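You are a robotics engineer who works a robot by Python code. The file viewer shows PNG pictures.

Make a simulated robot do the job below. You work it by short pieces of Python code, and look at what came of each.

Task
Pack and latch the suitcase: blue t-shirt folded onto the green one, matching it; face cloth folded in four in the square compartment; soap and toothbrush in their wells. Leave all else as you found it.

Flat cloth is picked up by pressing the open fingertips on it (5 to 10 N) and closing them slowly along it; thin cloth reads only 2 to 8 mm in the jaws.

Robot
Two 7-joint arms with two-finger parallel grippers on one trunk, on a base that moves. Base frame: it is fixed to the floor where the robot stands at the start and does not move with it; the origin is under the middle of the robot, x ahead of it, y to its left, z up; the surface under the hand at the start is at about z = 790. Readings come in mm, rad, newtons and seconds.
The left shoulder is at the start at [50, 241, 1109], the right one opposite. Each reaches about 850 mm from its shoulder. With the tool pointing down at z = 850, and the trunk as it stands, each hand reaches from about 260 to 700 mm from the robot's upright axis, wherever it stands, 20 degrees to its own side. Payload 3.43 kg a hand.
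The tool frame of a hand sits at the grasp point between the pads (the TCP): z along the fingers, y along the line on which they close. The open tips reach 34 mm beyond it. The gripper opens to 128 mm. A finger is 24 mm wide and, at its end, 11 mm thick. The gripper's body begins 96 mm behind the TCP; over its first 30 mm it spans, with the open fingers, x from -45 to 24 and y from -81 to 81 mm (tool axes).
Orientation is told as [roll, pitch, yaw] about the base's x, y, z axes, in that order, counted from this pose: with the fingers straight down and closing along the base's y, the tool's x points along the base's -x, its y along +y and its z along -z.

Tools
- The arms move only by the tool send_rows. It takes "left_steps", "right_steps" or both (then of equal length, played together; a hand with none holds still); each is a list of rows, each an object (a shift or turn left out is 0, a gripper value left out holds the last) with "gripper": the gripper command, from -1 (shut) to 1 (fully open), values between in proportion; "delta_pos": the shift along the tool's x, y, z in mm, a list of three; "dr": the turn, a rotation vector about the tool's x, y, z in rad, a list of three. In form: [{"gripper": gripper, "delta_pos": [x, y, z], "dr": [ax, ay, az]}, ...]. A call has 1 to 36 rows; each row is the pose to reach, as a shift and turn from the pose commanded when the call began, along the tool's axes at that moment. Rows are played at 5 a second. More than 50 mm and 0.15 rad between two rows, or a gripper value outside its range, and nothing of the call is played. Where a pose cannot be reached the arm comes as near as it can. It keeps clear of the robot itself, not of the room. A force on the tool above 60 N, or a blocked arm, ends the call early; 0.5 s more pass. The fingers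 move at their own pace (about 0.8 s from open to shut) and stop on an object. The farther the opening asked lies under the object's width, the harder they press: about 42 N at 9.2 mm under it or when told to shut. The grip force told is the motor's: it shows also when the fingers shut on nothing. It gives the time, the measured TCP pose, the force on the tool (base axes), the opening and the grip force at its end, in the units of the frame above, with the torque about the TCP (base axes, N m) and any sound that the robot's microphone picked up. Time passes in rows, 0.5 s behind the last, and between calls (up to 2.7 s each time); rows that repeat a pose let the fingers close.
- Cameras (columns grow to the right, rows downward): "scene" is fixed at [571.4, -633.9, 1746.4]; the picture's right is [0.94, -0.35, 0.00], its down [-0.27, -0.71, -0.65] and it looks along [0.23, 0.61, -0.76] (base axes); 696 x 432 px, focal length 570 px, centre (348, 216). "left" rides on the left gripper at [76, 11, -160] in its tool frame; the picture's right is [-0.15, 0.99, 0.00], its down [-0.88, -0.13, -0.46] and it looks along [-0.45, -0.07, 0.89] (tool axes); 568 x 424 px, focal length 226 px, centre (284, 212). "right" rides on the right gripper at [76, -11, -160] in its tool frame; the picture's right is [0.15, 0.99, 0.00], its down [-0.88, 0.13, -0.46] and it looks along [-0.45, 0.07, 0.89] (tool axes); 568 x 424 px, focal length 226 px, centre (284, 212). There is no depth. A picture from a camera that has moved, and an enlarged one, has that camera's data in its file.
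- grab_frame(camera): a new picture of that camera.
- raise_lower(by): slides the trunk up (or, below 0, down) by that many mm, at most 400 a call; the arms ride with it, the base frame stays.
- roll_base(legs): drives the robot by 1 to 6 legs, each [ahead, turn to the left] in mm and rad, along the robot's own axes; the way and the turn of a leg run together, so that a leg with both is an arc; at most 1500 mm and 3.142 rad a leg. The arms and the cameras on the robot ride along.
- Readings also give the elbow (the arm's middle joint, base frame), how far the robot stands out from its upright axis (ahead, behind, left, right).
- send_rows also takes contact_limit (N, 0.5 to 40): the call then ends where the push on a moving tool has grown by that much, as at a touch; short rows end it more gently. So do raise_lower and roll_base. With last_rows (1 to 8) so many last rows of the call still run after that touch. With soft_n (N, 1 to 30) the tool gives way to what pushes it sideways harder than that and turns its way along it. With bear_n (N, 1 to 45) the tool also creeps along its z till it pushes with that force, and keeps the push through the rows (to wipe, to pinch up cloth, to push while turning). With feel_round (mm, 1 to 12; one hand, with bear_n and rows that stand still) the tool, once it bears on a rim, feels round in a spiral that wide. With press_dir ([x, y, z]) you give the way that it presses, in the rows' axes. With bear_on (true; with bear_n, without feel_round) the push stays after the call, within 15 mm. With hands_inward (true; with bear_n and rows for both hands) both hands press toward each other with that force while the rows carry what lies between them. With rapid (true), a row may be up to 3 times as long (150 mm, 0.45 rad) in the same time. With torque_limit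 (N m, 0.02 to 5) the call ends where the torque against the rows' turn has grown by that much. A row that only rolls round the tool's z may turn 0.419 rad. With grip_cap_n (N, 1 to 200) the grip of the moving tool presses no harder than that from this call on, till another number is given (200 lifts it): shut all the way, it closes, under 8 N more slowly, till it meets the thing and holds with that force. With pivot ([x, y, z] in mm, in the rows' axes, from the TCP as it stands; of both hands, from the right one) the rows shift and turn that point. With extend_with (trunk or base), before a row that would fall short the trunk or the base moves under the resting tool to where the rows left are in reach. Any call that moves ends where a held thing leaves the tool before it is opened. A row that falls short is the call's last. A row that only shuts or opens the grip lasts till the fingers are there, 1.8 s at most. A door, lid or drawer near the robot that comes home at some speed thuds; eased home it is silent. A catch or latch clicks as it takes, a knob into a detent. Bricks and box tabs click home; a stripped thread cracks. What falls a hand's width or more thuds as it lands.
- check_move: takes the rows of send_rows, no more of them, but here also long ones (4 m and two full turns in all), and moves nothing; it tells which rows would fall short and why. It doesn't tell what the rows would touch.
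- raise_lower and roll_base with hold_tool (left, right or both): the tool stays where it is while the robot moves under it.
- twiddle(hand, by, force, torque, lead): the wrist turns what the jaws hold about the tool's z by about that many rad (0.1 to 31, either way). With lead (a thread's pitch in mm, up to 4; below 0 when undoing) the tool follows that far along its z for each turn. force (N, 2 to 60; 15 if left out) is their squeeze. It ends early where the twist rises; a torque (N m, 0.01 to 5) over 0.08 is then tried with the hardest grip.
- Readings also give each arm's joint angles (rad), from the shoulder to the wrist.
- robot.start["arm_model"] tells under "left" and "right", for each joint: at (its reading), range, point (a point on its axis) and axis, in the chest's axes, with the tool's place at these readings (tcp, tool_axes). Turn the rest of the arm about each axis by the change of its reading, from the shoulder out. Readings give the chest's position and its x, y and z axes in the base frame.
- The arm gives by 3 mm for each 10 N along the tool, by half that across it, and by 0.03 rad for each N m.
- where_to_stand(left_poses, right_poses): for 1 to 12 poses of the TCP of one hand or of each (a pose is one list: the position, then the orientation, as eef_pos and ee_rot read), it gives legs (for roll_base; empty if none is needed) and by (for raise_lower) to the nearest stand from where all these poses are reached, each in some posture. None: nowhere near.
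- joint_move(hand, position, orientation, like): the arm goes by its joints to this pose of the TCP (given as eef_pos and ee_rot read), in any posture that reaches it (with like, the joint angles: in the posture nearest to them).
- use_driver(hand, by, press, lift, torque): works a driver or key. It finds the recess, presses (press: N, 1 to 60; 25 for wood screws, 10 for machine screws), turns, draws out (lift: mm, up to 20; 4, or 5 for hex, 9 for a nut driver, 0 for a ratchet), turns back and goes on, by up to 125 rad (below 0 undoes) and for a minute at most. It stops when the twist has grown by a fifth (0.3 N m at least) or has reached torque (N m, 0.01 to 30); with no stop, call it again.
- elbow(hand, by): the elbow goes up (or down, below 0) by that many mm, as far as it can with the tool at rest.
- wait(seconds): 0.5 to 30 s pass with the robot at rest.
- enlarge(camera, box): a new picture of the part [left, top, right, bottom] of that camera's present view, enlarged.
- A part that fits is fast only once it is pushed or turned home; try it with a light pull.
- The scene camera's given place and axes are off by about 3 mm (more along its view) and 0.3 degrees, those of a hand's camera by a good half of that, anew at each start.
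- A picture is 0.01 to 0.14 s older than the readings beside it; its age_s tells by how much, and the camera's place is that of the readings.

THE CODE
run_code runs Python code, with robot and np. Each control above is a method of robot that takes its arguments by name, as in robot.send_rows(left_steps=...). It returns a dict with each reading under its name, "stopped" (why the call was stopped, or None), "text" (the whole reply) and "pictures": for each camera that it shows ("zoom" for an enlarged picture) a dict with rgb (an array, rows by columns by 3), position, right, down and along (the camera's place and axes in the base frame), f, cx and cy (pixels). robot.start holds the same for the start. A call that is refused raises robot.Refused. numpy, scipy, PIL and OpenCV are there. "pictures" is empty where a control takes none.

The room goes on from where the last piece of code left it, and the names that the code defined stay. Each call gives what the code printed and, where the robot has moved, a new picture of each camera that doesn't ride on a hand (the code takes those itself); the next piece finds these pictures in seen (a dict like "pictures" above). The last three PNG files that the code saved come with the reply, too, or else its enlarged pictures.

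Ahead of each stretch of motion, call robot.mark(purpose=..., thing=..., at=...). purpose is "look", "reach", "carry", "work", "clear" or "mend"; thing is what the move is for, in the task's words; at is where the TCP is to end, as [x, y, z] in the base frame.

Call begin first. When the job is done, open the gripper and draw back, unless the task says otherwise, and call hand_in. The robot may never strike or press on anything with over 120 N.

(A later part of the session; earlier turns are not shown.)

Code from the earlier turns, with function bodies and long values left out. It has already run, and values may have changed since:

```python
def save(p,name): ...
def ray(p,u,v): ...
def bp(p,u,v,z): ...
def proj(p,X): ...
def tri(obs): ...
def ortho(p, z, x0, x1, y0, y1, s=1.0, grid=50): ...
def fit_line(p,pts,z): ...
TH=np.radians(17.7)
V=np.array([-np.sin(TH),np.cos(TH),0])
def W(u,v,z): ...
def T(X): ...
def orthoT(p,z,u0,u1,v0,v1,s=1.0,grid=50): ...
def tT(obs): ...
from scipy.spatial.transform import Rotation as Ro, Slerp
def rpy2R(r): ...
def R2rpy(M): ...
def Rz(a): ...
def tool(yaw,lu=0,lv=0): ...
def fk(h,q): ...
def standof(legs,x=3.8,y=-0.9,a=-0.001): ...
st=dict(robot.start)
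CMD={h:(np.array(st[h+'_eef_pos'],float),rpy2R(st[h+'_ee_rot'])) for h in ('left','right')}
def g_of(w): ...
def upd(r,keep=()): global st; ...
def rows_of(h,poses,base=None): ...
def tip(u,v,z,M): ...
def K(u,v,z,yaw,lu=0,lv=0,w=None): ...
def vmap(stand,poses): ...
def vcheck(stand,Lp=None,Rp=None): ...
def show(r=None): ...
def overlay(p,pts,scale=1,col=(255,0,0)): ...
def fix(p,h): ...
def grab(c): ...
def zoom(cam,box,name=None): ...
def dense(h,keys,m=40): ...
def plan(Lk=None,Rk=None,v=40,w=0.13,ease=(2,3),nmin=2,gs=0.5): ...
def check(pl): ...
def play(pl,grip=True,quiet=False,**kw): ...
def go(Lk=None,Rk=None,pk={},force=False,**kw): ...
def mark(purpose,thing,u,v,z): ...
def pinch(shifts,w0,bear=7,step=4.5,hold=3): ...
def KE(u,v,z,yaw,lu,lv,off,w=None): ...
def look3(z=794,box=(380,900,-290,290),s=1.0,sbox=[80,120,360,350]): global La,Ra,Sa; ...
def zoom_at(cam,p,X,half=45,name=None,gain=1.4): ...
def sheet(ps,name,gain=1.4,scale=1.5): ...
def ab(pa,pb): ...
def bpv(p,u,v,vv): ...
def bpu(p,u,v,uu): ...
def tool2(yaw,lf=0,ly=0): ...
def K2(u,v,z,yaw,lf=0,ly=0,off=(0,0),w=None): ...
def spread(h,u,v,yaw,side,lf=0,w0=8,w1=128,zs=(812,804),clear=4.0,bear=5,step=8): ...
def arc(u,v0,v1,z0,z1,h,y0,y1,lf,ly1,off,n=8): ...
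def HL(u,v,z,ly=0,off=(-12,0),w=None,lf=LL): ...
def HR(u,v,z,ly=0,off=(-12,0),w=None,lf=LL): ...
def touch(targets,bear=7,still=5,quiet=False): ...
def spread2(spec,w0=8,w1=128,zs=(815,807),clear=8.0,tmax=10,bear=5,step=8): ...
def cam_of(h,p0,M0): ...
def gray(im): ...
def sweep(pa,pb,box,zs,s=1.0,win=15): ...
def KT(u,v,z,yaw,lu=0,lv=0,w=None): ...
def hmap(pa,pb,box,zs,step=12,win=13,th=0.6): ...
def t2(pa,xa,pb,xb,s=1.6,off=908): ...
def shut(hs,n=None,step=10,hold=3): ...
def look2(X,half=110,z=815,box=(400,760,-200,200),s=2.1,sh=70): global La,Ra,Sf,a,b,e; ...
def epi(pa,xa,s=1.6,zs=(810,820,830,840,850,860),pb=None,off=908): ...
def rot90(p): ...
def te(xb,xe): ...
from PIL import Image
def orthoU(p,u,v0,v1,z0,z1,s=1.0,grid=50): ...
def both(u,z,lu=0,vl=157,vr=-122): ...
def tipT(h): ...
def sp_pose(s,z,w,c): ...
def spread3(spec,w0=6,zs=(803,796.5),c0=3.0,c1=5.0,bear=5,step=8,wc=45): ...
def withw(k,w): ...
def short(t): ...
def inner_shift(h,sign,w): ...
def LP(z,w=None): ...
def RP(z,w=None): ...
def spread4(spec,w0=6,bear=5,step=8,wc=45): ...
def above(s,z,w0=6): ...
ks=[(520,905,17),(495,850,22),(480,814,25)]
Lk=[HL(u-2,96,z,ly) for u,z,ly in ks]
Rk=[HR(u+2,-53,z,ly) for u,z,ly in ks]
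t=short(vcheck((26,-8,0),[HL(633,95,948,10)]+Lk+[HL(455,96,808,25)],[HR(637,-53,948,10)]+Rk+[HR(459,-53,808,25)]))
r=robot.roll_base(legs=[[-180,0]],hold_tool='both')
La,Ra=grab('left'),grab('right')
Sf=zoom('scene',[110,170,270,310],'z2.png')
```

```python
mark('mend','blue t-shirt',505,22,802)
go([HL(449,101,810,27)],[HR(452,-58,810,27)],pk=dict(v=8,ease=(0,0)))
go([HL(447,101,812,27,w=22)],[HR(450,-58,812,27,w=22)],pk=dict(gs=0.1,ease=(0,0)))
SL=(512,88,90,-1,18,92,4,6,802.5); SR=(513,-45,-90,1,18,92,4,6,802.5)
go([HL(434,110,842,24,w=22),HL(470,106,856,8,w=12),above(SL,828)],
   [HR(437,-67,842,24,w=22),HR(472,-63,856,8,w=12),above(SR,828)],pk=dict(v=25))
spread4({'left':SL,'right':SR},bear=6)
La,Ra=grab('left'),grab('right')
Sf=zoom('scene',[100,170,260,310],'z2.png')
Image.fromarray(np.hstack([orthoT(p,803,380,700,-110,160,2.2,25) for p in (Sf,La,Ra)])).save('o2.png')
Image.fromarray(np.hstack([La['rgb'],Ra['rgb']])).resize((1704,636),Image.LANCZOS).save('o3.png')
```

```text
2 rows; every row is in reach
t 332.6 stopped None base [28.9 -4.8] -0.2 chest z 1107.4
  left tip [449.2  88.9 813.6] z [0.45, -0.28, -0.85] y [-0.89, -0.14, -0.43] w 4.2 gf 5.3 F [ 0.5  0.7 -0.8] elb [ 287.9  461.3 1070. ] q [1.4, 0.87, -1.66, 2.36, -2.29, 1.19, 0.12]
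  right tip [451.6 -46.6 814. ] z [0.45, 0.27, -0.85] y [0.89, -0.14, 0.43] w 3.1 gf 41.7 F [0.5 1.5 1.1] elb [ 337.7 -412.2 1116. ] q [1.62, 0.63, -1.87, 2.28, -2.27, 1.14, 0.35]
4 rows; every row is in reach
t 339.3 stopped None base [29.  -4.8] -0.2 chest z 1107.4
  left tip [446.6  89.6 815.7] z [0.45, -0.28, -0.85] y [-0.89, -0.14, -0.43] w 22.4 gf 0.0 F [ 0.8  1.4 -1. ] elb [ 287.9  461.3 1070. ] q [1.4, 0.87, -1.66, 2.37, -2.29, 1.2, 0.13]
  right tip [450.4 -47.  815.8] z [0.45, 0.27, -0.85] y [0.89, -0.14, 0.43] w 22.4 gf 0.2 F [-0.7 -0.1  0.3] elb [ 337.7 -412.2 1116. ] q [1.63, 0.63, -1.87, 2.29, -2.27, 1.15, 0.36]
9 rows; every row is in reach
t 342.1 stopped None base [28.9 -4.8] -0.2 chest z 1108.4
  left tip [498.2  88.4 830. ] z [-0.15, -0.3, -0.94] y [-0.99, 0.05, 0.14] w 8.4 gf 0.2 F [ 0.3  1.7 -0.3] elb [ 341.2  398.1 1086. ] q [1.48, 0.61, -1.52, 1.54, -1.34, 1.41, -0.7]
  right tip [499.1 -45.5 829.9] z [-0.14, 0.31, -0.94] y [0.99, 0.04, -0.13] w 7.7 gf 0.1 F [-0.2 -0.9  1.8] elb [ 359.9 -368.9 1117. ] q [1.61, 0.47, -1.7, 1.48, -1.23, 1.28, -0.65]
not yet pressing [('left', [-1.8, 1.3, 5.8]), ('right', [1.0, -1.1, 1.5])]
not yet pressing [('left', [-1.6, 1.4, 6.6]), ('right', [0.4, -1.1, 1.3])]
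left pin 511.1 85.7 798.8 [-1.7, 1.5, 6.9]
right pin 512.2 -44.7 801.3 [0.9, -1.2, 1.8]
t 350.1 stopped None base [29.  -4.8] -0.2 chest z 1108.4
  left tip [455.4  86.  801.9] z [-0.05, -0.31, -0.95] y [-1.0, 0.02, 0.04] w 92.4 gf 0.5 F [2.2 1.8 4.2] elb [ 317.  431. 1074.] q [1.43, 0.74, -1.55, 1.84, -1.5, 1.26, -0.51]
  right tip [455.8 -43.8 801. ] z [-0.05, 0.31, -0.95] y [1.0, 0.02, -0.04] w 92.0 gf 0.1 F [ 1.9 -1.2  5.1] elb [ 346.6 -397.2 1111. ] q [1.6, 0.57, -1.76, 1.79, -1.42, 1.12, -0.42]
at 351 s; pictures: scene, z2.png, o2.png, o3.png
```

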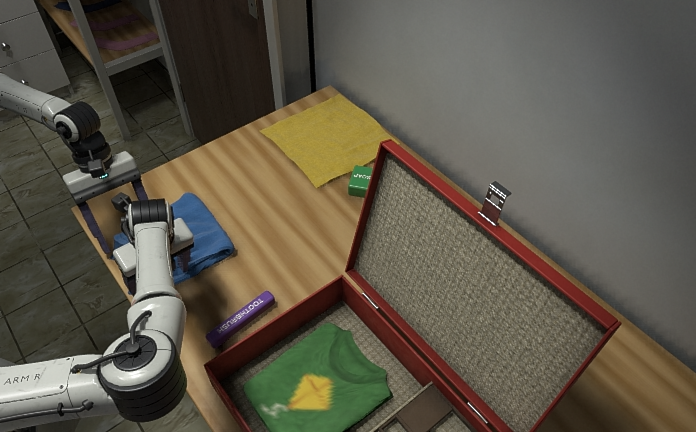

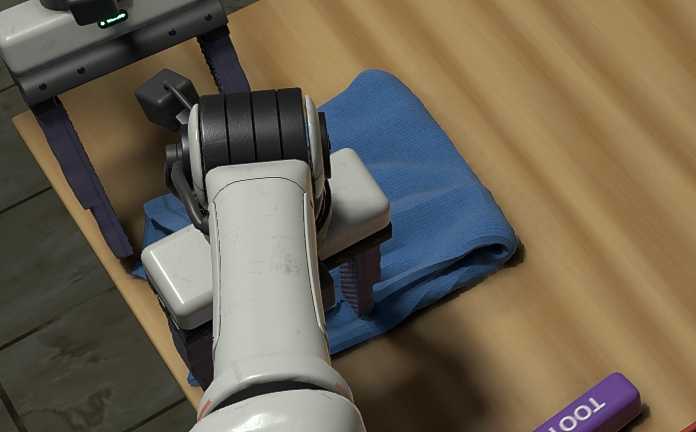

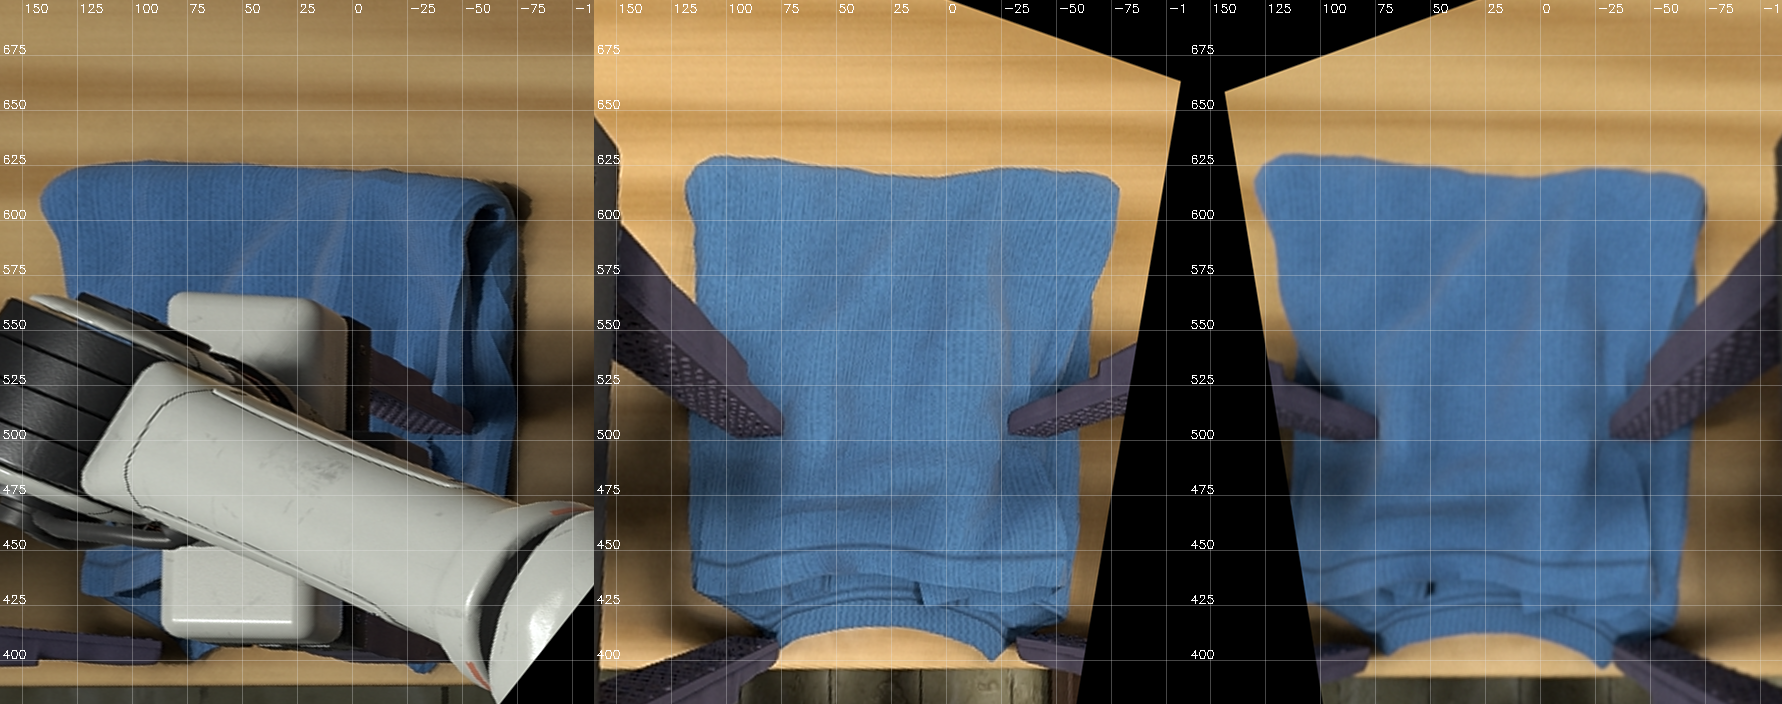

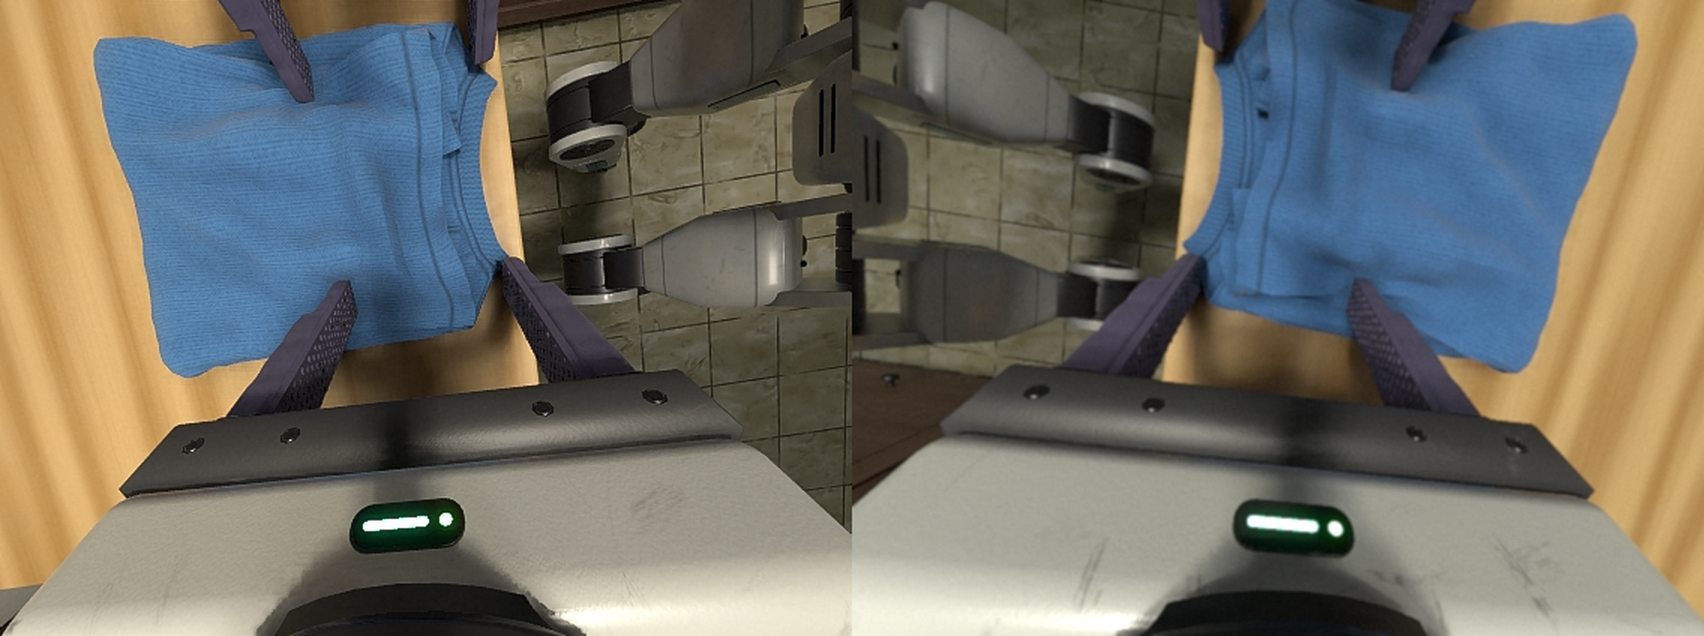

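```python
def shifted(h,du,dv=0,dz=0,w=None): return (CMD[h][0]+W(du,dv,dz),CMD[h][1],None if w is None else g_of(w))
mark('mend','blue t-shirt',381,22,802)
go([shifted('left',-75)],[shifted('right',-75)],pk=dict(v=9,ease=(1,1)),bear_n=6)
La,Ra=grab('left'),grab('right')
Sf=zoom('scene',[70,180,230,320],'z2.png')
Image.fromarray(np.hstack([orthoT(p,800,300,620,-110,160,2.2,25) for p in (Sf,La,Ra)])).save('o2.png')
Image.fromarray(np.hstack([La['rgb'],Ra['rgb']])).resize((1704,636),Image.LANCZOS).save('o3.png')
```

```text
10 rows; every row is in reach
t 353.9 stopped None base [29.  -4.8] -0.2 chest z 1108.4
  left tip [380.8  85.3 801.8] z [-0.05, -0.32, -0.95] y [-1.0, 0.02, 0.04] w 92.4 gf 1.3 F [2.6 1.5 6.1] elb [ 295.2  454.8 1072. ] q [1.41, 0.84, -1.57, 2.14, -1.59, 1.24, -0.3]
  right tip [381.5 -43.7 801.2] z [-0.05, 0.31, -0.95] y [1.0, 0.01, -0.04] w 92.0 gf 0.3 F [ 1.3 -1.2  4. ] elb [ 334.2 -416.3 1114. ] q [1.61, 0.65, -1.79, 2.08, -1.54, 1.08, -0.18]
at 355 s; pictures: scene, z2.png, o2.png, o3.png
```

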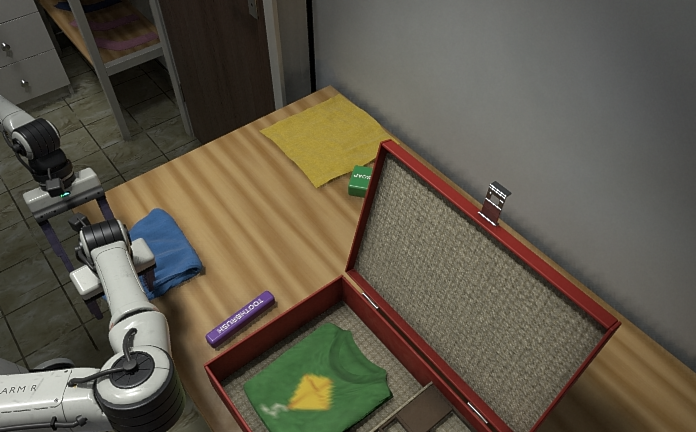

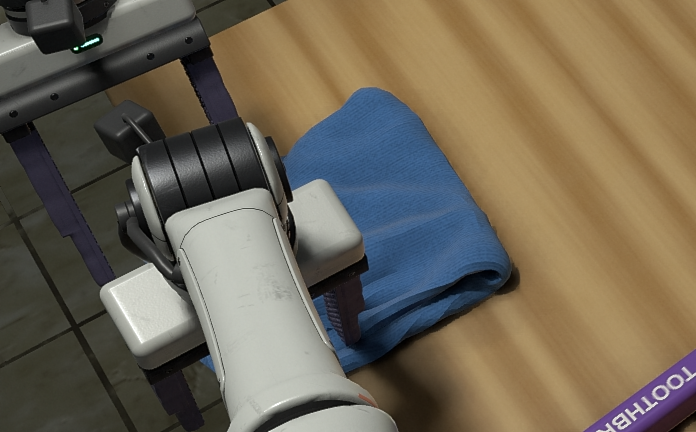

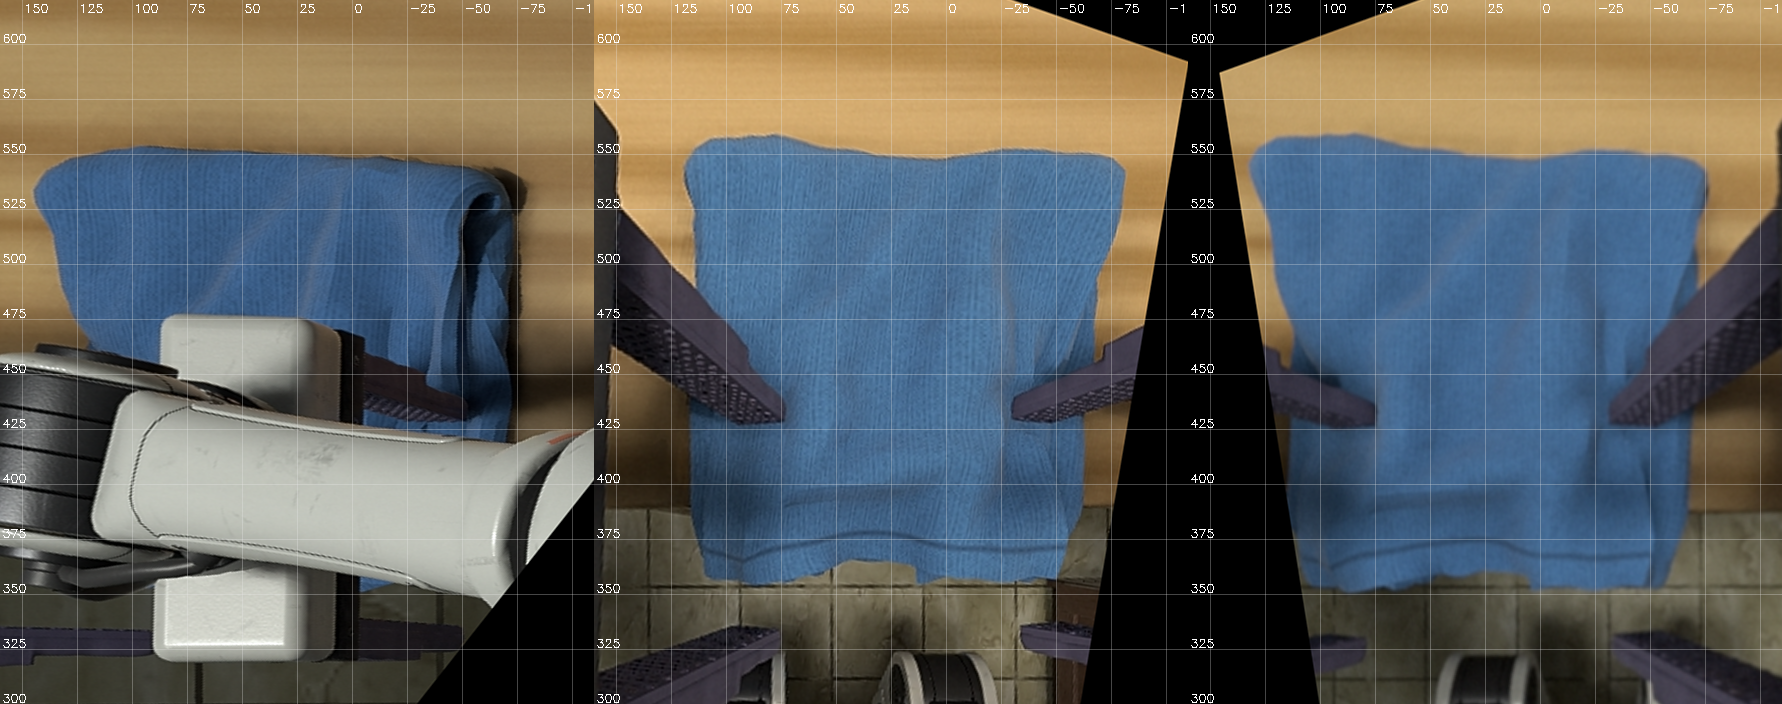

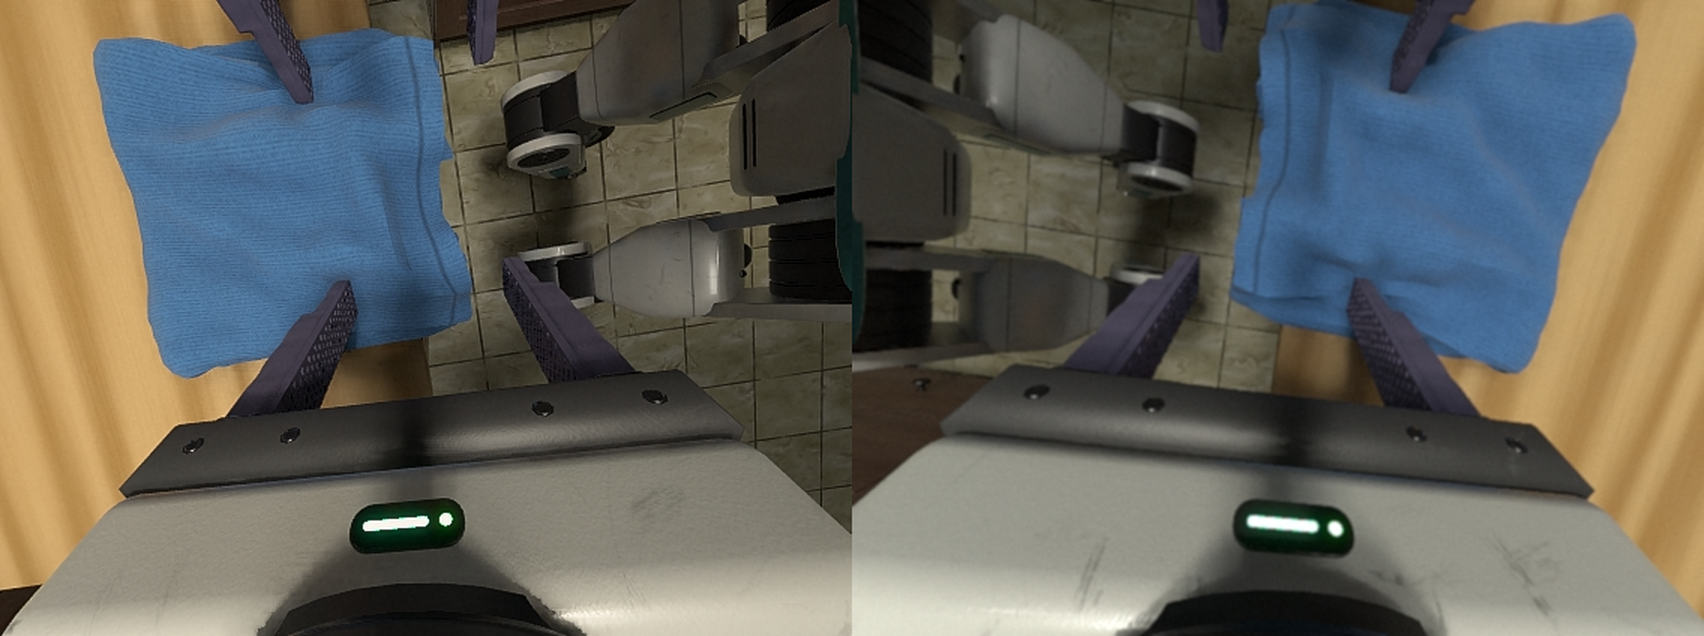

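```python
def HP(h,u,v,z,pitch,splay=18,off=(0,0),w=None):
    M=Ro.from_rotvec(-np.radians(pitch)*V).as_matrix()@tool2(90 if h=='left' else -90,splay,0)
    return (W(u,v,z)-M@np.array([off[0],off[1],34.]),M,None if w is None else g_of(w))
print(np.round(T(HP('left',0,0,0,90)[1][:,2]),2),np.round(T(HP('left',0,0,0,90)[1][:,1]),2),np.round(T(HP('right',0,0,0,90)[1][:,2]),2),np.round(T(HP('right',0,0,0,90)[1][:,1]),2))
for pitch in (60,75,90):
  for ub in (0,-50,-100,-150):
    for dz in (0,-120):
        ks=[(380,860,0),(345,850,pitch/2),(335,800,pitch),(335,775,pitch),(383,775,pitch),(383,795,pitch)]
        t=short(vcheck((ub,-5,0,dz),[HP('left',u,94,z,p) for u,z,p in ks],[HP('right',u,-46,z,p) for u,z,p in ks]))
        print(pitch,ub,dz,t[:150])
```

```text
[ 0.9 -0.3 -0. ] [-0.  0. -1.] [ 0.9  0.3 -0. ] [ 0. -0.  1.]
60 0 0 left hand would fall short: row 2, 3, 4, 5, 6 (row 2: joint 4 at its end (1 is at the shoulder); short by 16.0 mm and 0.157 rad; the last pose is in r
60 0 -120 left hand would fall short: row 2, 3, 4, 5, 6 (row 2: joint 4 at its end (1 is at the shoulder); short by 8.0 mm and 0.087 rad; the last pose is in re
60 -50 0 left hand would fall short: row 3, 4, 5, 6 (row 3: joint 4 at its end (1 is at the shoulder); short by 62.0 mm and 0.489 rad; another posture of the a
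60 -50 -120 left hand would fall short: row 3, 4, 5, 6 (row 3: joint 4 at its end (1 is at the shoulder); short by 58.0 mm and 0.454 rad; the last pose is in reac
60 -100 0 left hand would fall short: row 3, 4, 5, 6 (row 3: joint 5 at its end (1 is at the shoulder); short by 30.0 mm and 0.227 rad; another posture of the a
60 -100 -120 left hand would fall short: row 3, 4, 5 (row 3: joint 4 at its end (1 is at the shoulder); short by 34.0 mm and 0.262 rad; another posture of the arm 
60 -150 0 left hand would fall short: row 3, 4, 5, 6 (row 3: joint 5 at its end (1 is at the shoulder); short by 24.0 mm and 0.175 rad; another posture of the a
60 -150 -120 left hand would fall short: row 4, 5 (row 4: joint 4, 5 at its end (1 is at the shoulder); short by 24.0 mm and 0.0 rad; another posture of the arm re
75 0 0 left hand would fall short: row 2, 3, 4, 5, 6 (row 2: joint 4 at its end (1 is at the shoulder); short by 24.0 mm and 0.262 rad; another posture of th
75 0 -120 left hand would fall short: row 2, 3, 4, 5, 6 (row 2: joint 4 at its end (1 is at the shoulder); short by 17.0 mm and 0.175 rad; the last pose is in r
75 -50 0 left hand would fall short: row 2, 3, 4, 5, 6 (row 2: joint 4 at its end (1 is at the shoulder); short by 8.0 mm and 0.07 rad; another posture of the 
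75 -50 -120 left hand would fall short: row 2, 3, 4, 5, 6 (row 2: joint 4 at its end (1 is at the shoulder); short by 4.0 mm and 0.035 rad; the last pose is in re
75 -100 0 left hand would fall short: row 3, 4, 5, 6 (row 3: joint 4, 5 at its end (1 is at the shoulder); short by 51.0 mm and 0.454 rad; another posture of th
75 -100 -120 left hand would fall short: row 3, 4, 5, 6 (row 3: joint 4 at its end (1 is at the shoulder); short by 56.0 mm and 0.506 rad; another posture of the a
75 -150 0 left hand would fall short: row 3, 4, 5, 6 (row 3: joint 5 at its end (1 is at the shoulder); short by 46.0 mm and 0.419 rad; another posture of the a
75 -150 -120 left hand would fall short: row 3, 4, 5, 6 (row 3: joint 4, 5 at its end (1 is at the shoulder); short by 25.0 mm and 0.227 rad; another posture of th
90 0 0 left hand would fall short: row 2, 3, 4, 5, 6 (row 2: joint 4 at its end (1 is at the shoulder); short by 30.0 mm and 0.384 rad; the last pose is in r
90 0 -120 left hand would fall short: row 2, 3, 4, 5, 6 (row 2: joint 4 at its end (1 is at the shoulder); short by 25.0 mm and 0.314 rad; the last pose is in r
90 -50 0 left hand would fall short: row 2, 3, 4, 5, 6 (row 2: joint 4 at its end (1 is at the shoulder); short by 15.0 mm and 0.175 rad; another posture of th
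90 -50 -120 left hand would fall short: row 2, 3, 4, 5, 6 (row 2: joint 4 at its end (1 is at the shoulder); short by 13.0 mm and 0.157 rad; another posture of th
90 -100 0 left hand would fall short: row 3, 4, 5, 6 (row 3: joint 4, 5 at its end (1 is at the shoulder); short by 68.0 mm and 0.698 rad; another posture of th
90 -100 -120 left hand would fall short: row 3, 4, 5, 6 (row 3: joint 4 at its end (1 is at the shoulder); short by 73.0 mm and 0.75 rad; another posture of the ar
90 -150 0 left hand would fall short: row 3, 4, 5, 6 (row 3: joint 5 at its end (1 is at the shoulder); short by 64.0 mm and 0.663 rad; another posture of the a
90 -150 -120 left hand would fall short: row 3, 4, 5, 6 (row 3: joint 4, 5 at its end (1 is at the shoulder); short by 45.0 mm and 0.454 rad; another posture of th
at 356 s; pictures: scene
```

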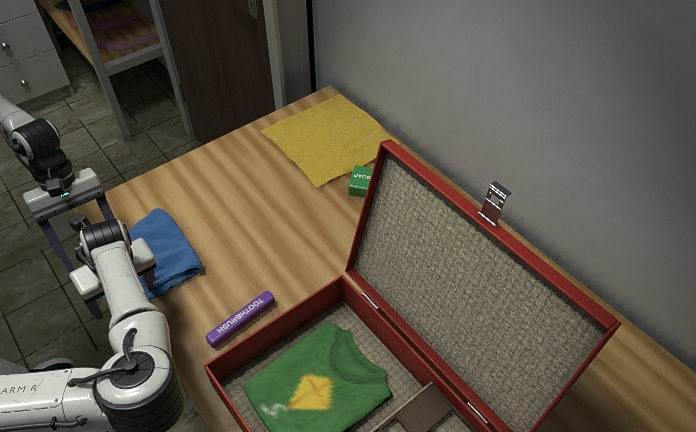

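```python
AM=robot.start['arm_model']
import json; print(json.dumps(AM)[:3000])
```

```text
{"left": {"at": [2.18917, 1.04406, -1.78669, 2.07799, -1.14354, 1.70484, -2.10452], "range": [[-1.15192, 2.96706], [-0.40143, 2.56563], [-2.56563, 2.56563], [0.03491, 2.51327], [-2.86234, 2.86234], [-2.00713, 2.00713], [-3.00197, 3.00197]], "point": [[50.0, 176.8, 0.0], [50.0, 241.2, 0.0], [88.1, 321.5, 27.1], [193.2, 499.3, 96.6], [257.3, 428.1, 117.6], [361.6, 254.9, 144.9], [361.4, 254.8, 89.9]], "axis": [[0.0, -1.0, 0.0], [-0.5797, 0.0, 0.8148], [-0.4096, -0.8645, -0.2914], [0.4154, 0.1076, -0.9032], [-0.5109, 0.8491, -0.1338], [0.8571, 0.5152, -0.0032], [0.0026, 0.0018, 1.0]], "slides": [false, false, false, false, false, false, false], "tcp": [360.9, 254.5, -91.1], "tool_axes": [[-1.0, -0.0076, 0.0026], [-0.0076, 1.0, -0.0018], [-0.0026, -0.0018, -1.0]]}, "right": {"at": [1.68791, 0.45204, -1.47271, 1.73957, -1.44112, 1.69925, -1.83975], "range": [[-1.15192, 2.96706], [-0.40143, 2.56563], [-2.56563, 2.56563], [0.03491, 2.51327], [-2.86234, 2.86234], [-2.00713, 2.00713], [-3.00197, 3.00197]], "point": [[50.0, -176.7, 0.0], [50.0, -241.1, 0.0], [133.1, -281.8, 9.8], [335.4, -358.7, 35.5], [379.7, -272.5, 50.4], [433.7, -77.5, 76.6], [433.7, -77.5, 21.6]], "axis": [[0.0, -1.0, 0.0], [0.1168, 0.0, -0.9932], [0.8934, -0.4368, 0.1051], [-0.1587, -0.088, 0.9834], [0.2643, 0.9559, 0.1282], [-0.9638, 0.2665, -0.0001], [0.0001, 0.0001, -1.0]], "slides": [false, false, false, false, false, false, false], "tcp": [433.7, -77.5, -159.4], "tool_axes": [[-1.0, 0.0008, -0.0001], [0.0008, 1.0, 0.0001], [0.0001, 0.0001, -1.0]]}}
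at 356 s; pictures: none, as the robot has not moved
```

```python
from scipy.optimize import least_squares
def fk(h,q,allp=False):
    m=AM[h]; Rm=np.eye(3); t=np.zeros(3); pts=[]
    for i in range(7):
        a=np.array(m['axis'][i]); a=a/np.linalg.norm(a); p=np.array(m['point'][i])
        pts.append(Rm@p+t)
        Ri=Ro.from_rotvec(a*(q[i]-m['at'][i])).as_matrix()
        t=t+Rm@(p-Ri@p); Rm=Rm@Ri
    M=Rm@np.array(m['tool_axes']).T; p=Rm@np.array(m['tcp'])+t
    return (p,M,pts) if allp else (p,M)
def chest(stand):
    u,v,hd=stand[:3]; z=stand[3] if len(stand)>3 else 1109
    return W(u,v,z),Rz(TH+np.radians(hd))
c0,C0=np.array(st['chest position']),np.array(st['chest axes']).T
for h in ('left','right'):
    p,M=fk(h,st[h+'_joint angles']); print(h,np.round(c0+C0@p-st[h+'_eef_pos'],1),np.round(Ro.from_matrix((C0@M).T@rpy2R(st[h+'_ee_rot'])).magnitude(),3))
RNG=np.array(AM['left']['range'])
def ik(h,k,stand,q0,reg=0.02):
    c,C=chest(stand); pt=C.T@(k[0]-c); Mt=C.T@k[1]
    def f(q):
        p,M=fk(h,q); return np.r_[(p-pt)/100,Ro.from_matrix(Mt.T@M).as_rotvec(),reg*(q-q0)]
    r=least_squares(f,np.clip(q0,RNG[:,0]+0.031,RNG[:,1]-0.031),bounds=(RNG[:,0]+0.03,RNG[:,1]-0.03)); e=f(r.x)
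    return r.x,np.linalg.norm(e[:3])*100,np.linalg.norm(e[3:6])
def iks(h,k,stand,n=14,seed=0):
    rs=np.random.RandomState(seed); out=[]
    for _ in range(n):
        q,ep,er=ik(h,k,stand,RNG[:,0]+rs.rand(7)*(RNG[:,1]-RNG[:,0]),reg=0.001)
        if ep<1 and er<0.01:
            c,C=chest(stand); el=T(c+C@fk(h,q,True)[2][3]); out.append((np.round(q,2).tolist(),np.round(el).tolist()))
    return out
for stand in [(-100,20,0,1109),(-100,20,0,900),(-200,20,0,900)]:
    for pitch,sp in ((90,18),(70,18),(70,40)):
        print(stand,pitch,sp)
        for s in iks('left',HP('left',383,94,785,pitch,sp),stand,8): print('   ',s)
```

```text
left [-0.3  0.  -0.2] 0.003
right [-0.9 -0.1 -0.7] 0.002
(-100, 20, 0, 1109) 90 18
    ([-0.07, 0.56, -0.87, 1.94, -1.43, -0.63, -2.95], [-55.0, 412.0, 837.0])
    ([-0.42, 0.04, -0.31, 1.94, -0.37, 0.05, 1.85], [-159.0, 268.0, 818.0])
    ([-0.49, -0.37, -0.01, 1.94, 1.52, -0.45, -0.31], [-167.0, 148.0, 844.0])
    ([0.29, 0.71, -1.32, 1.94, -1.28, -0.95, -2.85], [27.0, 447.0, 873.0])
    ([0.33, 0.71, -1.37, 1.94, -1.27, -0.99, -2.84], [35.0, 449.0, 877.0])
    ([-0.32, 0.27, -0.51, 1.94, -1.66, -0.25, -2.97], [-127.0, 336.0, 818.0])
(-100, 20, 0, 1109) 70 18
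    ([0.78, 0.79, -1.68, 2.19, -0.57, -1.14, -2.97], [111.0, 468.0, 943.0])
    ([0.31, 0.74, -1.16, 2.19, -0.57, -0.95, 2.97], [32.0, 457.0, 882.0])
    ([-0.09, 0.49, -0.69, 2.19, -0.44, -0.74, 2.48], [-60.0, 396.0, 829.0])
    ([0.78, 0.79, -1.68, 2.19, -0.57, -1.14, -2.97], [111.0, 468.0, 943.0])
    ([0.78, 0.79, -1.68, 2.19, -0.57, -1.14, -2.97], [111.0, 468.0, 943.0])
    ([0.78, 0.79, -1.68, 2.19, -0.57, -1.14, -2.97], [111.0, 468.0, 943.0])
(-100, 20, 0, 1109) 70 40
    ([-0.09, 0.66, -0.48, 2.06, -2.4, 0.32, -1.56], [-55.0, 443.0, 858.0])
    ([0.22, 0.92, -0.93, 2.06, -0.36, -0.24, 2.92], [6.0, 499.0, 917.0])
    ([0.41, 0.98, -1.15, 2.06, -0.68, -0.3, -2.96], [31.0, 509.0, 941.0])
    ([-0.13, 0.59, -0.41, 2.06, -2.3, 0.38, -1.72], [-66.0, 427.0, 847.0])
    ([0.65, 1.02, -1.44, 2.06, -0.87, -0.4, -2.67], [60.0, 515.0, 968.0])
(-100, 20, 0, 900) 90 18
(-100, 20, 0, 900) 70 18
(-100, 20, 0, 900) 70 40
    ([0.43, 0.92, -0.5, 2.46, -2.45, 0.81, -0.88], [48.0, 502.0, 730.0])
    ([1.29, 1.21, -1.46, 2.46, 0.29, -0.56, 2.97], [72.0, 545.0, 866.0])
    ([0.31, 0.73, -0.33, 2.46, 0.76, -0.95, 2.06], [40.0, 464.0, 683.0])
    ([1.76, 1.19, -1.98, 2.46, 0.05, -0.53, -2.97], [82.0, 542.0, 918.0])
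    ([1.76, 1.19, -1.98, 2.46, 0.05, -0.53, -2.97], [82.0, 542.0, 918.0])
    ([0.44, 0.92, -0.5, 2.46, -2.45, 0.81, -0.87], [48.0, 502.0, 730.0])
(-200, 20, 0, 900) 90 18
    ([0.87, 0.76, -1.23, 2.21, -0.41, -1.01, 2.97], [35.0, 462.0, 752.0])
    ([0.36, 0.46, -0.65, 2.21, -0.27, -0.83, 2.35], [-34.0, 387.0, 640.0])
    ([1.31, 0.8, -1.72, 2.21, -0.42, -1.14, -2.97], [73.0, 469.0, 838.0])
    ([1.31, 0.8, -1.72, 2.21, -0.42, -1.14, -2.97], [73.0, 469.0, 838.0])
(-200, 20, 0, 900) 70 18
    ([1.31, 0.8, -1.39, 2.23, 0.27, -1.15, 2.97], [74.0, 469.0, 844.0])
    ([0.68, 0.49, -0.68, 2.23, 0.21, -1.29, 2.35], [39.0, 395.0, 693.0])
    ([1.74, 0.78, -1.86, 2.23, 0.26, -1.06, -2.97], [81.0, 465.0, 935.0])
    ([1.74, 0.78, -1.86, 2.23, 0.26, -1.06, -2.97], [81.0, 465.0, 935.0])
(-200, 20, 0, 900) 70 40
    ([0.71, 0.81, -0.66, 2.09, -2.28, 0.71, -1.07], [6.0, 477.0, 741.0])
    ([1.44, 1.04, -1.57, 2.09, 0.47, -0.38, 2.84], [23.0, 518.0, 877.0])
    ([0.5, 0.5, -0.32, 2.09, 0.87, -0.99, 1.76], [-2.0, 405.0, 668.0])
    ([1.75, 1.01, -1.93, 2.09, 0.12, -0.33, -2.97], [30.0, 513.0, 925.0])
    ([1.75, 1.01, -1.93, 2.09, 0.12, -0.33, -2.97], [30.0, 513.0, 925.0])
    ([0.72, 0.82, -0.68, 2.09, -2.28, 0.7, -1.06], [7.0, 479.0, 744.0])
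at 356 s; pictures: none, as the robot has not moved
```

```python
a=zoom('left',[230,130,350,240]); b=zoom('left',[230,0,350,110]); c=zoom('right',[230,130,350,240]); d=zoom('right',[230,0,350,110]); e=zoom('scene',[110,265,180,325])
sheet([a,d],'z1.png',1.4,1.7); sheet([c,b],'z2.png',1.4,1.7); sheet([e],'z3.png',1.7,1.7)
```

```text
at 356 s; pictures: z1.png, z2.png, z3.png
```

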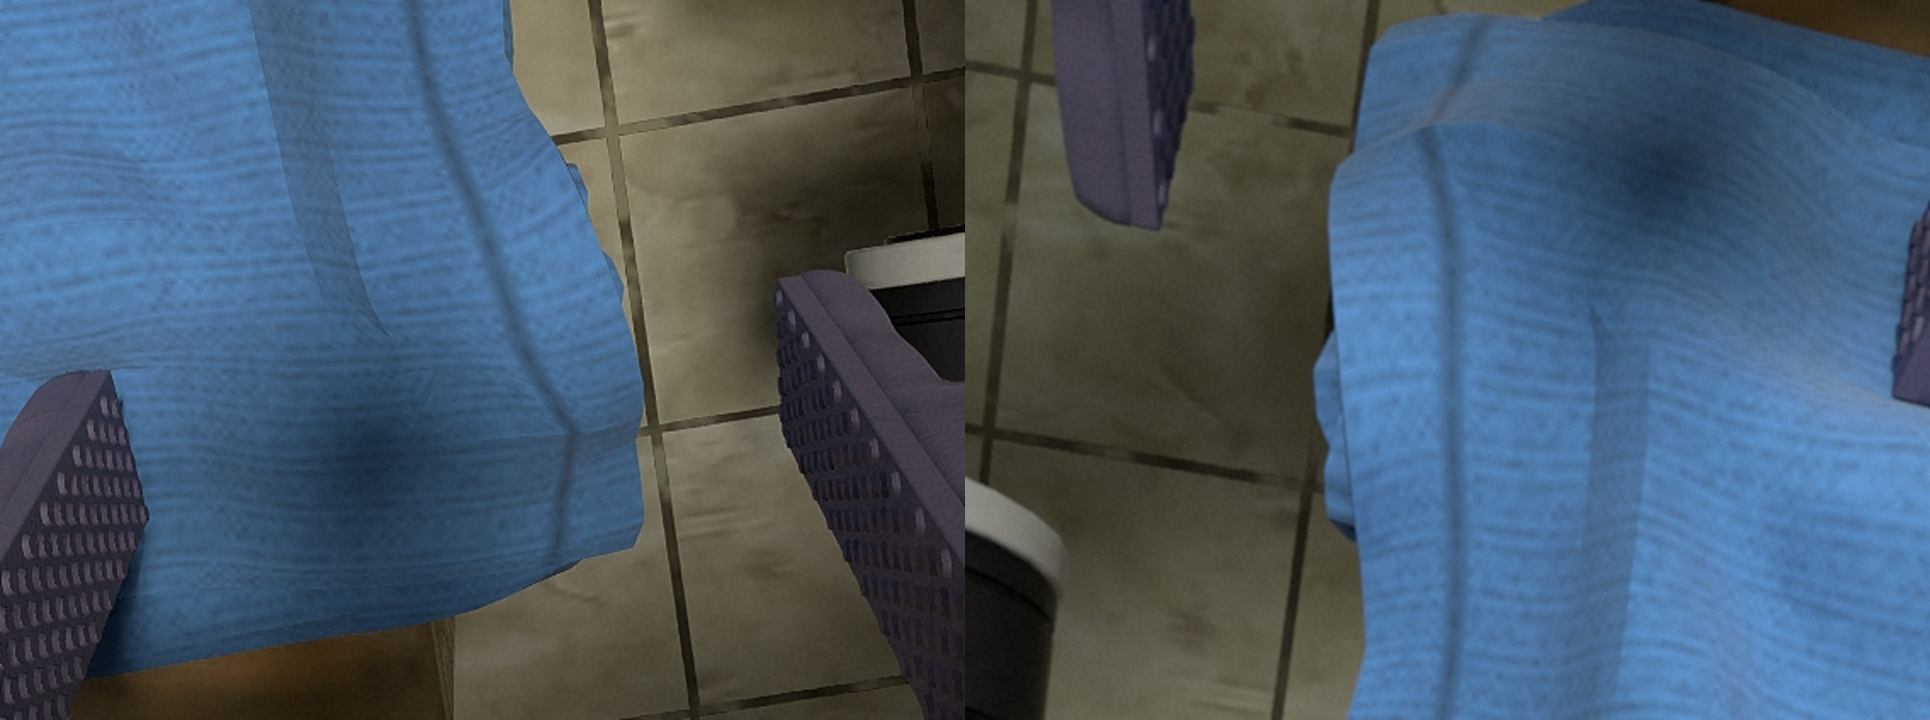

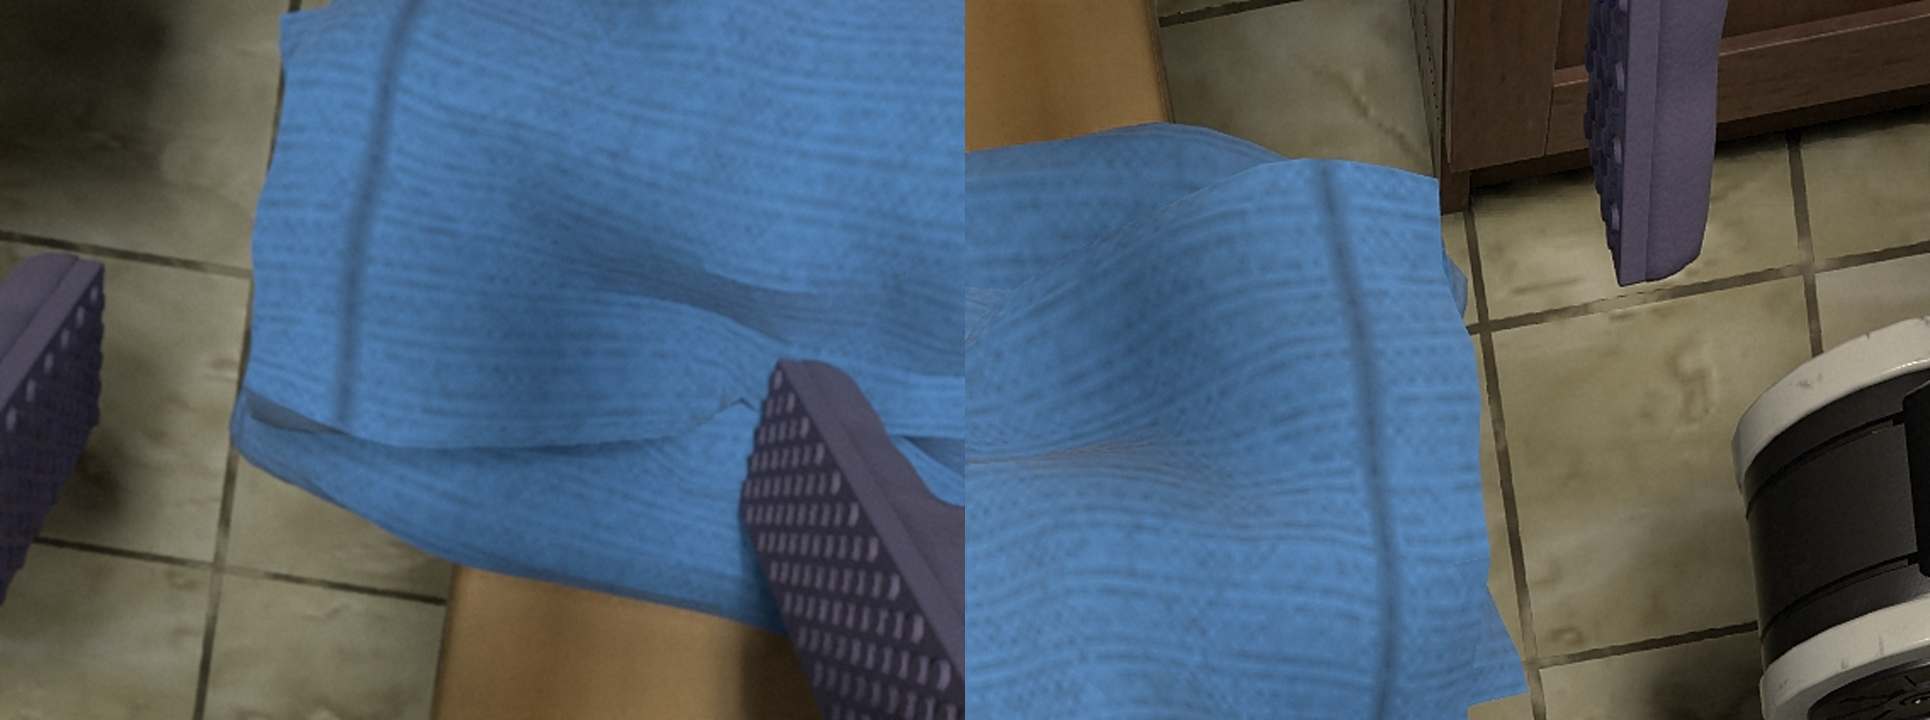

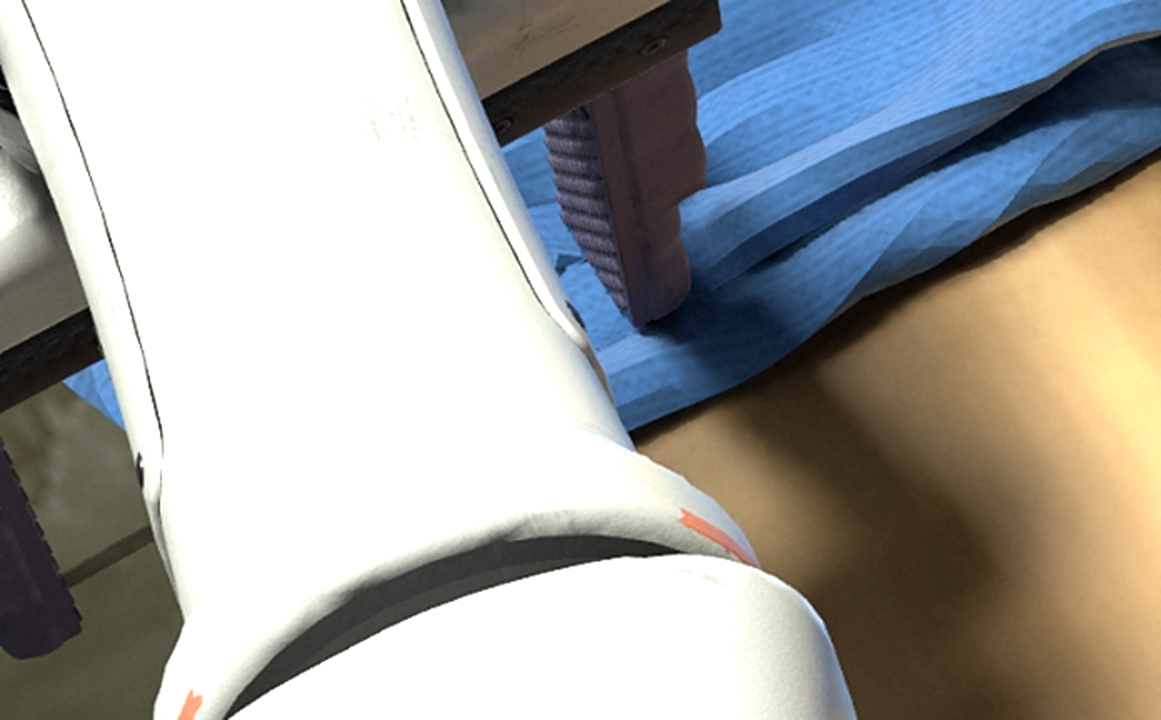

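```python
s=1.7
print('left collar?',tT([(a,580/s,172/s),(d,355/s,375/s)]))
print('left hem corner',tT([(a,636/s,547/s),(d,412/s,40/s)]))
print('left hem kink',tT([(a,573/s,433/s),(d,468/s,128/s)]))
print('right hem corner',tT([(c,250/s,400/s),(b,473/s,180/s)]))
print('right hem stitch',tT([(c,344/s,428/s),(b,360/s,168/s)]))
print('right flap corner',tT([(c,282/s,15/s),(b,560/s,692/s)]))
for z in (795,785,775,765,755,745): print(z,'R shoulder corner',T(bp(c,236/s,447/s,z)),' b bump',T(bp(b,500/s,290/s,z)),' d bump',T(bp(d,350/s,375/s,z)),T(bp(d,385/s,535/s,z)))
```

```text
left collar? (array([357.7,  58. , 816.6]), [array([12.6, -3. ]), array([13.7,  2.2])])
left hem corner (array([355.4, 111.4, 789.5]), [array([ 8.9, -1.7]), array([10.1,  1.9])])
left hem kink (array([364.5,  91.6, 807.2]), [array([ 4.9, -0.9]), array([5.4, 1.1])])
right hem corner (array([356.3, -48.1, 803.1]), [array([5.1, 0.6]), array([ 5.5, -1.7])])
right hem stitch (array([370.1, -49.6, 806.7]), [array([5.9, 0.8]), array([ 6.4, -1.7])])
right flap corner (array([351.2,   7.3, 779.7]), [array([7.4, 1.1]), array([ 7.3, -1.9])])
795 R shoulder corner [353.  -55.8 795. ]  b bump [355.2 -39.2 795. ]  d bump [351.6  67.8 795. ] [359.1  49.2 795. ]
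785 R shoulder corner [351.8 -57.  785. ]  b bump [354.1 -44.5 785. ]  d bump [350.3  72.5 785. ] [358.2  52.9 785. ]
775 R shoulder corner [350.6 -58.1 775. ]  b bump [353.  -49.8 775. ]  d bump [349.   77.1 775. ] [357.2  56.7 775. ]
765 R shoulder corner [349.4 -59.3 765. ]  b bump [351.9 -55.2 765. ]  d bump [347.8  81.7 765. ] [356.3  60.4 765. ]
755 R shoulder corner [348.2 -60.5 755. ]  b bump [350.8 -60.5 755. ]  d bump [346.5  86.3 755. ] [355.4  64.2 755. ]
745 R shoulder corner [347.  -61.6 745. ]  b bump [349.7 -65.8 745. ]  d bump [345.2  91.  745. ] [354.4  67.9 745. ]
at 356 s; pictures: none, as the robot has not moved
```

```python
def track(h,ks,stand,q0):
    q=np.array(q0,float); worst=0; qs=[]
    for k in ks:
        q,ep,er=ik(h,k,stand,q,reg=0.004); worst=max(worst,ep,er*100); qs.append(q)
    return worst,qs
res=[]
for ub in (29,-30,-90,-150):
  for cz in (1109,1220):
    for pitch,sp in ((60,18),(60,32),(75,18),(75,32)):
        stand=(ub,-5,0,cz); line=[]
        for h,v in (('left',94),('right',-46)):
            ks=[HP(h,380-45*f,v,850-75*f,pitch*f,18+(sp-18)*f) for f in np.linspace(0,1,6)]+[HP(h,383,v,775,pitch,sp)]
            w_,qs=track(h,ks,stand,st[h+'_joint angles'])
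            c,C=chest(stand); el=T(c+C@fk(h,qs[-1],True)[2][3])
            line.append((round(w_,1),np.round(qs[-1],2).tolist(),np.round(el).tolist()))
        print(ub,cz,pitch,sp,line if max(line[0][0],line[1][0])<3 else ('no',line[0][0],line[1][0]))
```

```text
29 1109 60 18 ('no', np.float64(35.8), np.float64(20.7))
29 1109 60 32 ('no', np.float64(30.8), np.float64(26.7))
29 1109 75 18 ('no', np.float64(47.6), np.float64(35.2))
29 1109 75 32 ('no', np.float64(32.9), np.float64(47.0))
29 1220 60 18 ('no', np.float64(9.2), np.float64(33.2))
29 1220 60 32 ('no', np.float64(0.0), np.float64(5.8))
29 1220 75 18 ('no', np.float64(4.7), np.float64(49.6))
29 1220 75 32 ('no', np.float64(0.1), np.float64(5.7))
-30 1109 60 18 ('no', np.float64(17.5), np.float64(16.1))
-30 1109 60 32 ('no', np.float64(7.9), np.float64(3.6))
-30 1109 75 18 ('no', np.float64(20.1), np.float64(28.2))
-30 1109 75 32 ('no', np.float64(13.2), np.float64(8.0))
-30 1220 60 18 ('no', np.float64(7.9), np.float64(32.2))
-30 1220 60 32 ('no', np.float64(0.0), np.float64(4.0))
-30 1220 75 18 ('no', np.float64(5.1), np.float64(47.0))
-30 1220 75 32 [(np.float64(0.0), [-0.39, 0.53, -0.5, 1.8, -2.81, -0.15, -1.52], [-68.0, 384.0, 961.0]), (np.float64(1.4), [-0.36, 0.38, -0.56, 1.78, -2.44, -0.09, -2.01], [-67.0, -352.0, 941.0])]
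-90 1109 60 18 ('no', np.float64(9.1), np.float64(18.0))
-90 1109 60 32 [(np.float64(0.0), [-0.11, 0.68, -0.45, 2.19, -2.73, 0.59, -1.13], [-50.0, 423.0, 861.0]), (np.float64(1.2), [-0.18, 0.26, -0.37, 2.17, -2.77, 0.79, -1.48], [-75.0, -318.0, 809.0])]
-90 1109 75 18 ('no', np.float64(3.1), np.float64(30.2))
-90 1109 75 32 [(np.float64(0.0), [-0.27, 0.56, -0.39, 2.09, -2.77, 0.24, -1.42], [-94.0, 395.0, 847.0]), (np.float64(0.6), [-0.3, 0.24, -0.36, 2.07, -2.66, 0.38, -1.81], [-111.0, -314.0, 814.0])]
-90 1220 60 18 ('no', np.float64(3.6), np.float64(31.6))
-90 1220 60 32 [(np.float64(0.0), [-0.12, 0.61, -0.57, 1.85, -2.75, 0.26, -1.23], [-55.0, 404.0, 959.0]), (np.float64(0.0), [-0.17, 0.34, -0.5, 1.83, -2.75, 0.39, -1.47], [-72.0, -341.0, 926.0])]
-90 1220 75 18 ('no', np.float64(7.7), np.float64(46.1))
-90 1220 75 32 [(np.float64(0.0), [-0.19, 0.53, -0.56, 1.69, -2.8, -0.1, -1.43], [-75.0, 382.0, 948.0]), (np.float64(2.5), [-0.19, 0.35, -0.57, 1.67, -2.58, -0.03, -1.79], [-79.0, -344.0, 928.0])]
-150 1109 60 18 ('no', np.float64(4.6), np.float64(18.6))
-150 1109 60 32 [(np.float64(0.0), [0.2, 0.75, -0.67, 2.02, -2.71, 0.53, -0.96], [-38.0, 439.0, 883.0]), (np.float64(0.0), [0.09, 0.39, -0.5, 2.0, -2.75, 0.73, -1.27], [-57.0, -355.0, 821.0])]
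-150 1109 75 18 ('no', np.float64(5.1), np.float64(31.9))
-150 1109 75 32 [(np.float64(0.0), [-0.03, 0.59, -0.5, 1.93, -2.76, 0.25, -1.31], [-91.0, 399.0, 845.0]), (np.float64(0.0), [-0.07, 0.31, -0.44, 1.92, -2.72, 0.37, -1.6], [-102.0, -331.0, 810.0])]
-150 1220 60 18 ('no', np.float64(5.7), np.float64(30.8))
-150 1220 60 32 [(np.float64(0.0), [0.14, 0.63, -0.74, 1.68, -2.74, 0.24, -1.1], [-50.0, 408.0, 966.0]), (np.float64(0.0), [0.07, 0.39, -0.62, 1.67, -2.74, 0.36, -1.32], [-63.0, -354.0, 931.0])]
-150 1220 75 18 ('no', np.float64(5.6), np.float64(45.5))
-150 1220 75 32 [(np.float64(0.0), [0.02, 0.52, -0.65, 1.54, -2.8, -0.1, -1.33], [-79.0, 379.0, 945.0]), (np.float64(0.1), [0.01, 0.35, -0.62, 1.52, -2.79, -0.02, -1.49], [-82.0, -340.0, 924.0])]
at 356 s; pictures: none, as the robot has not moved
```

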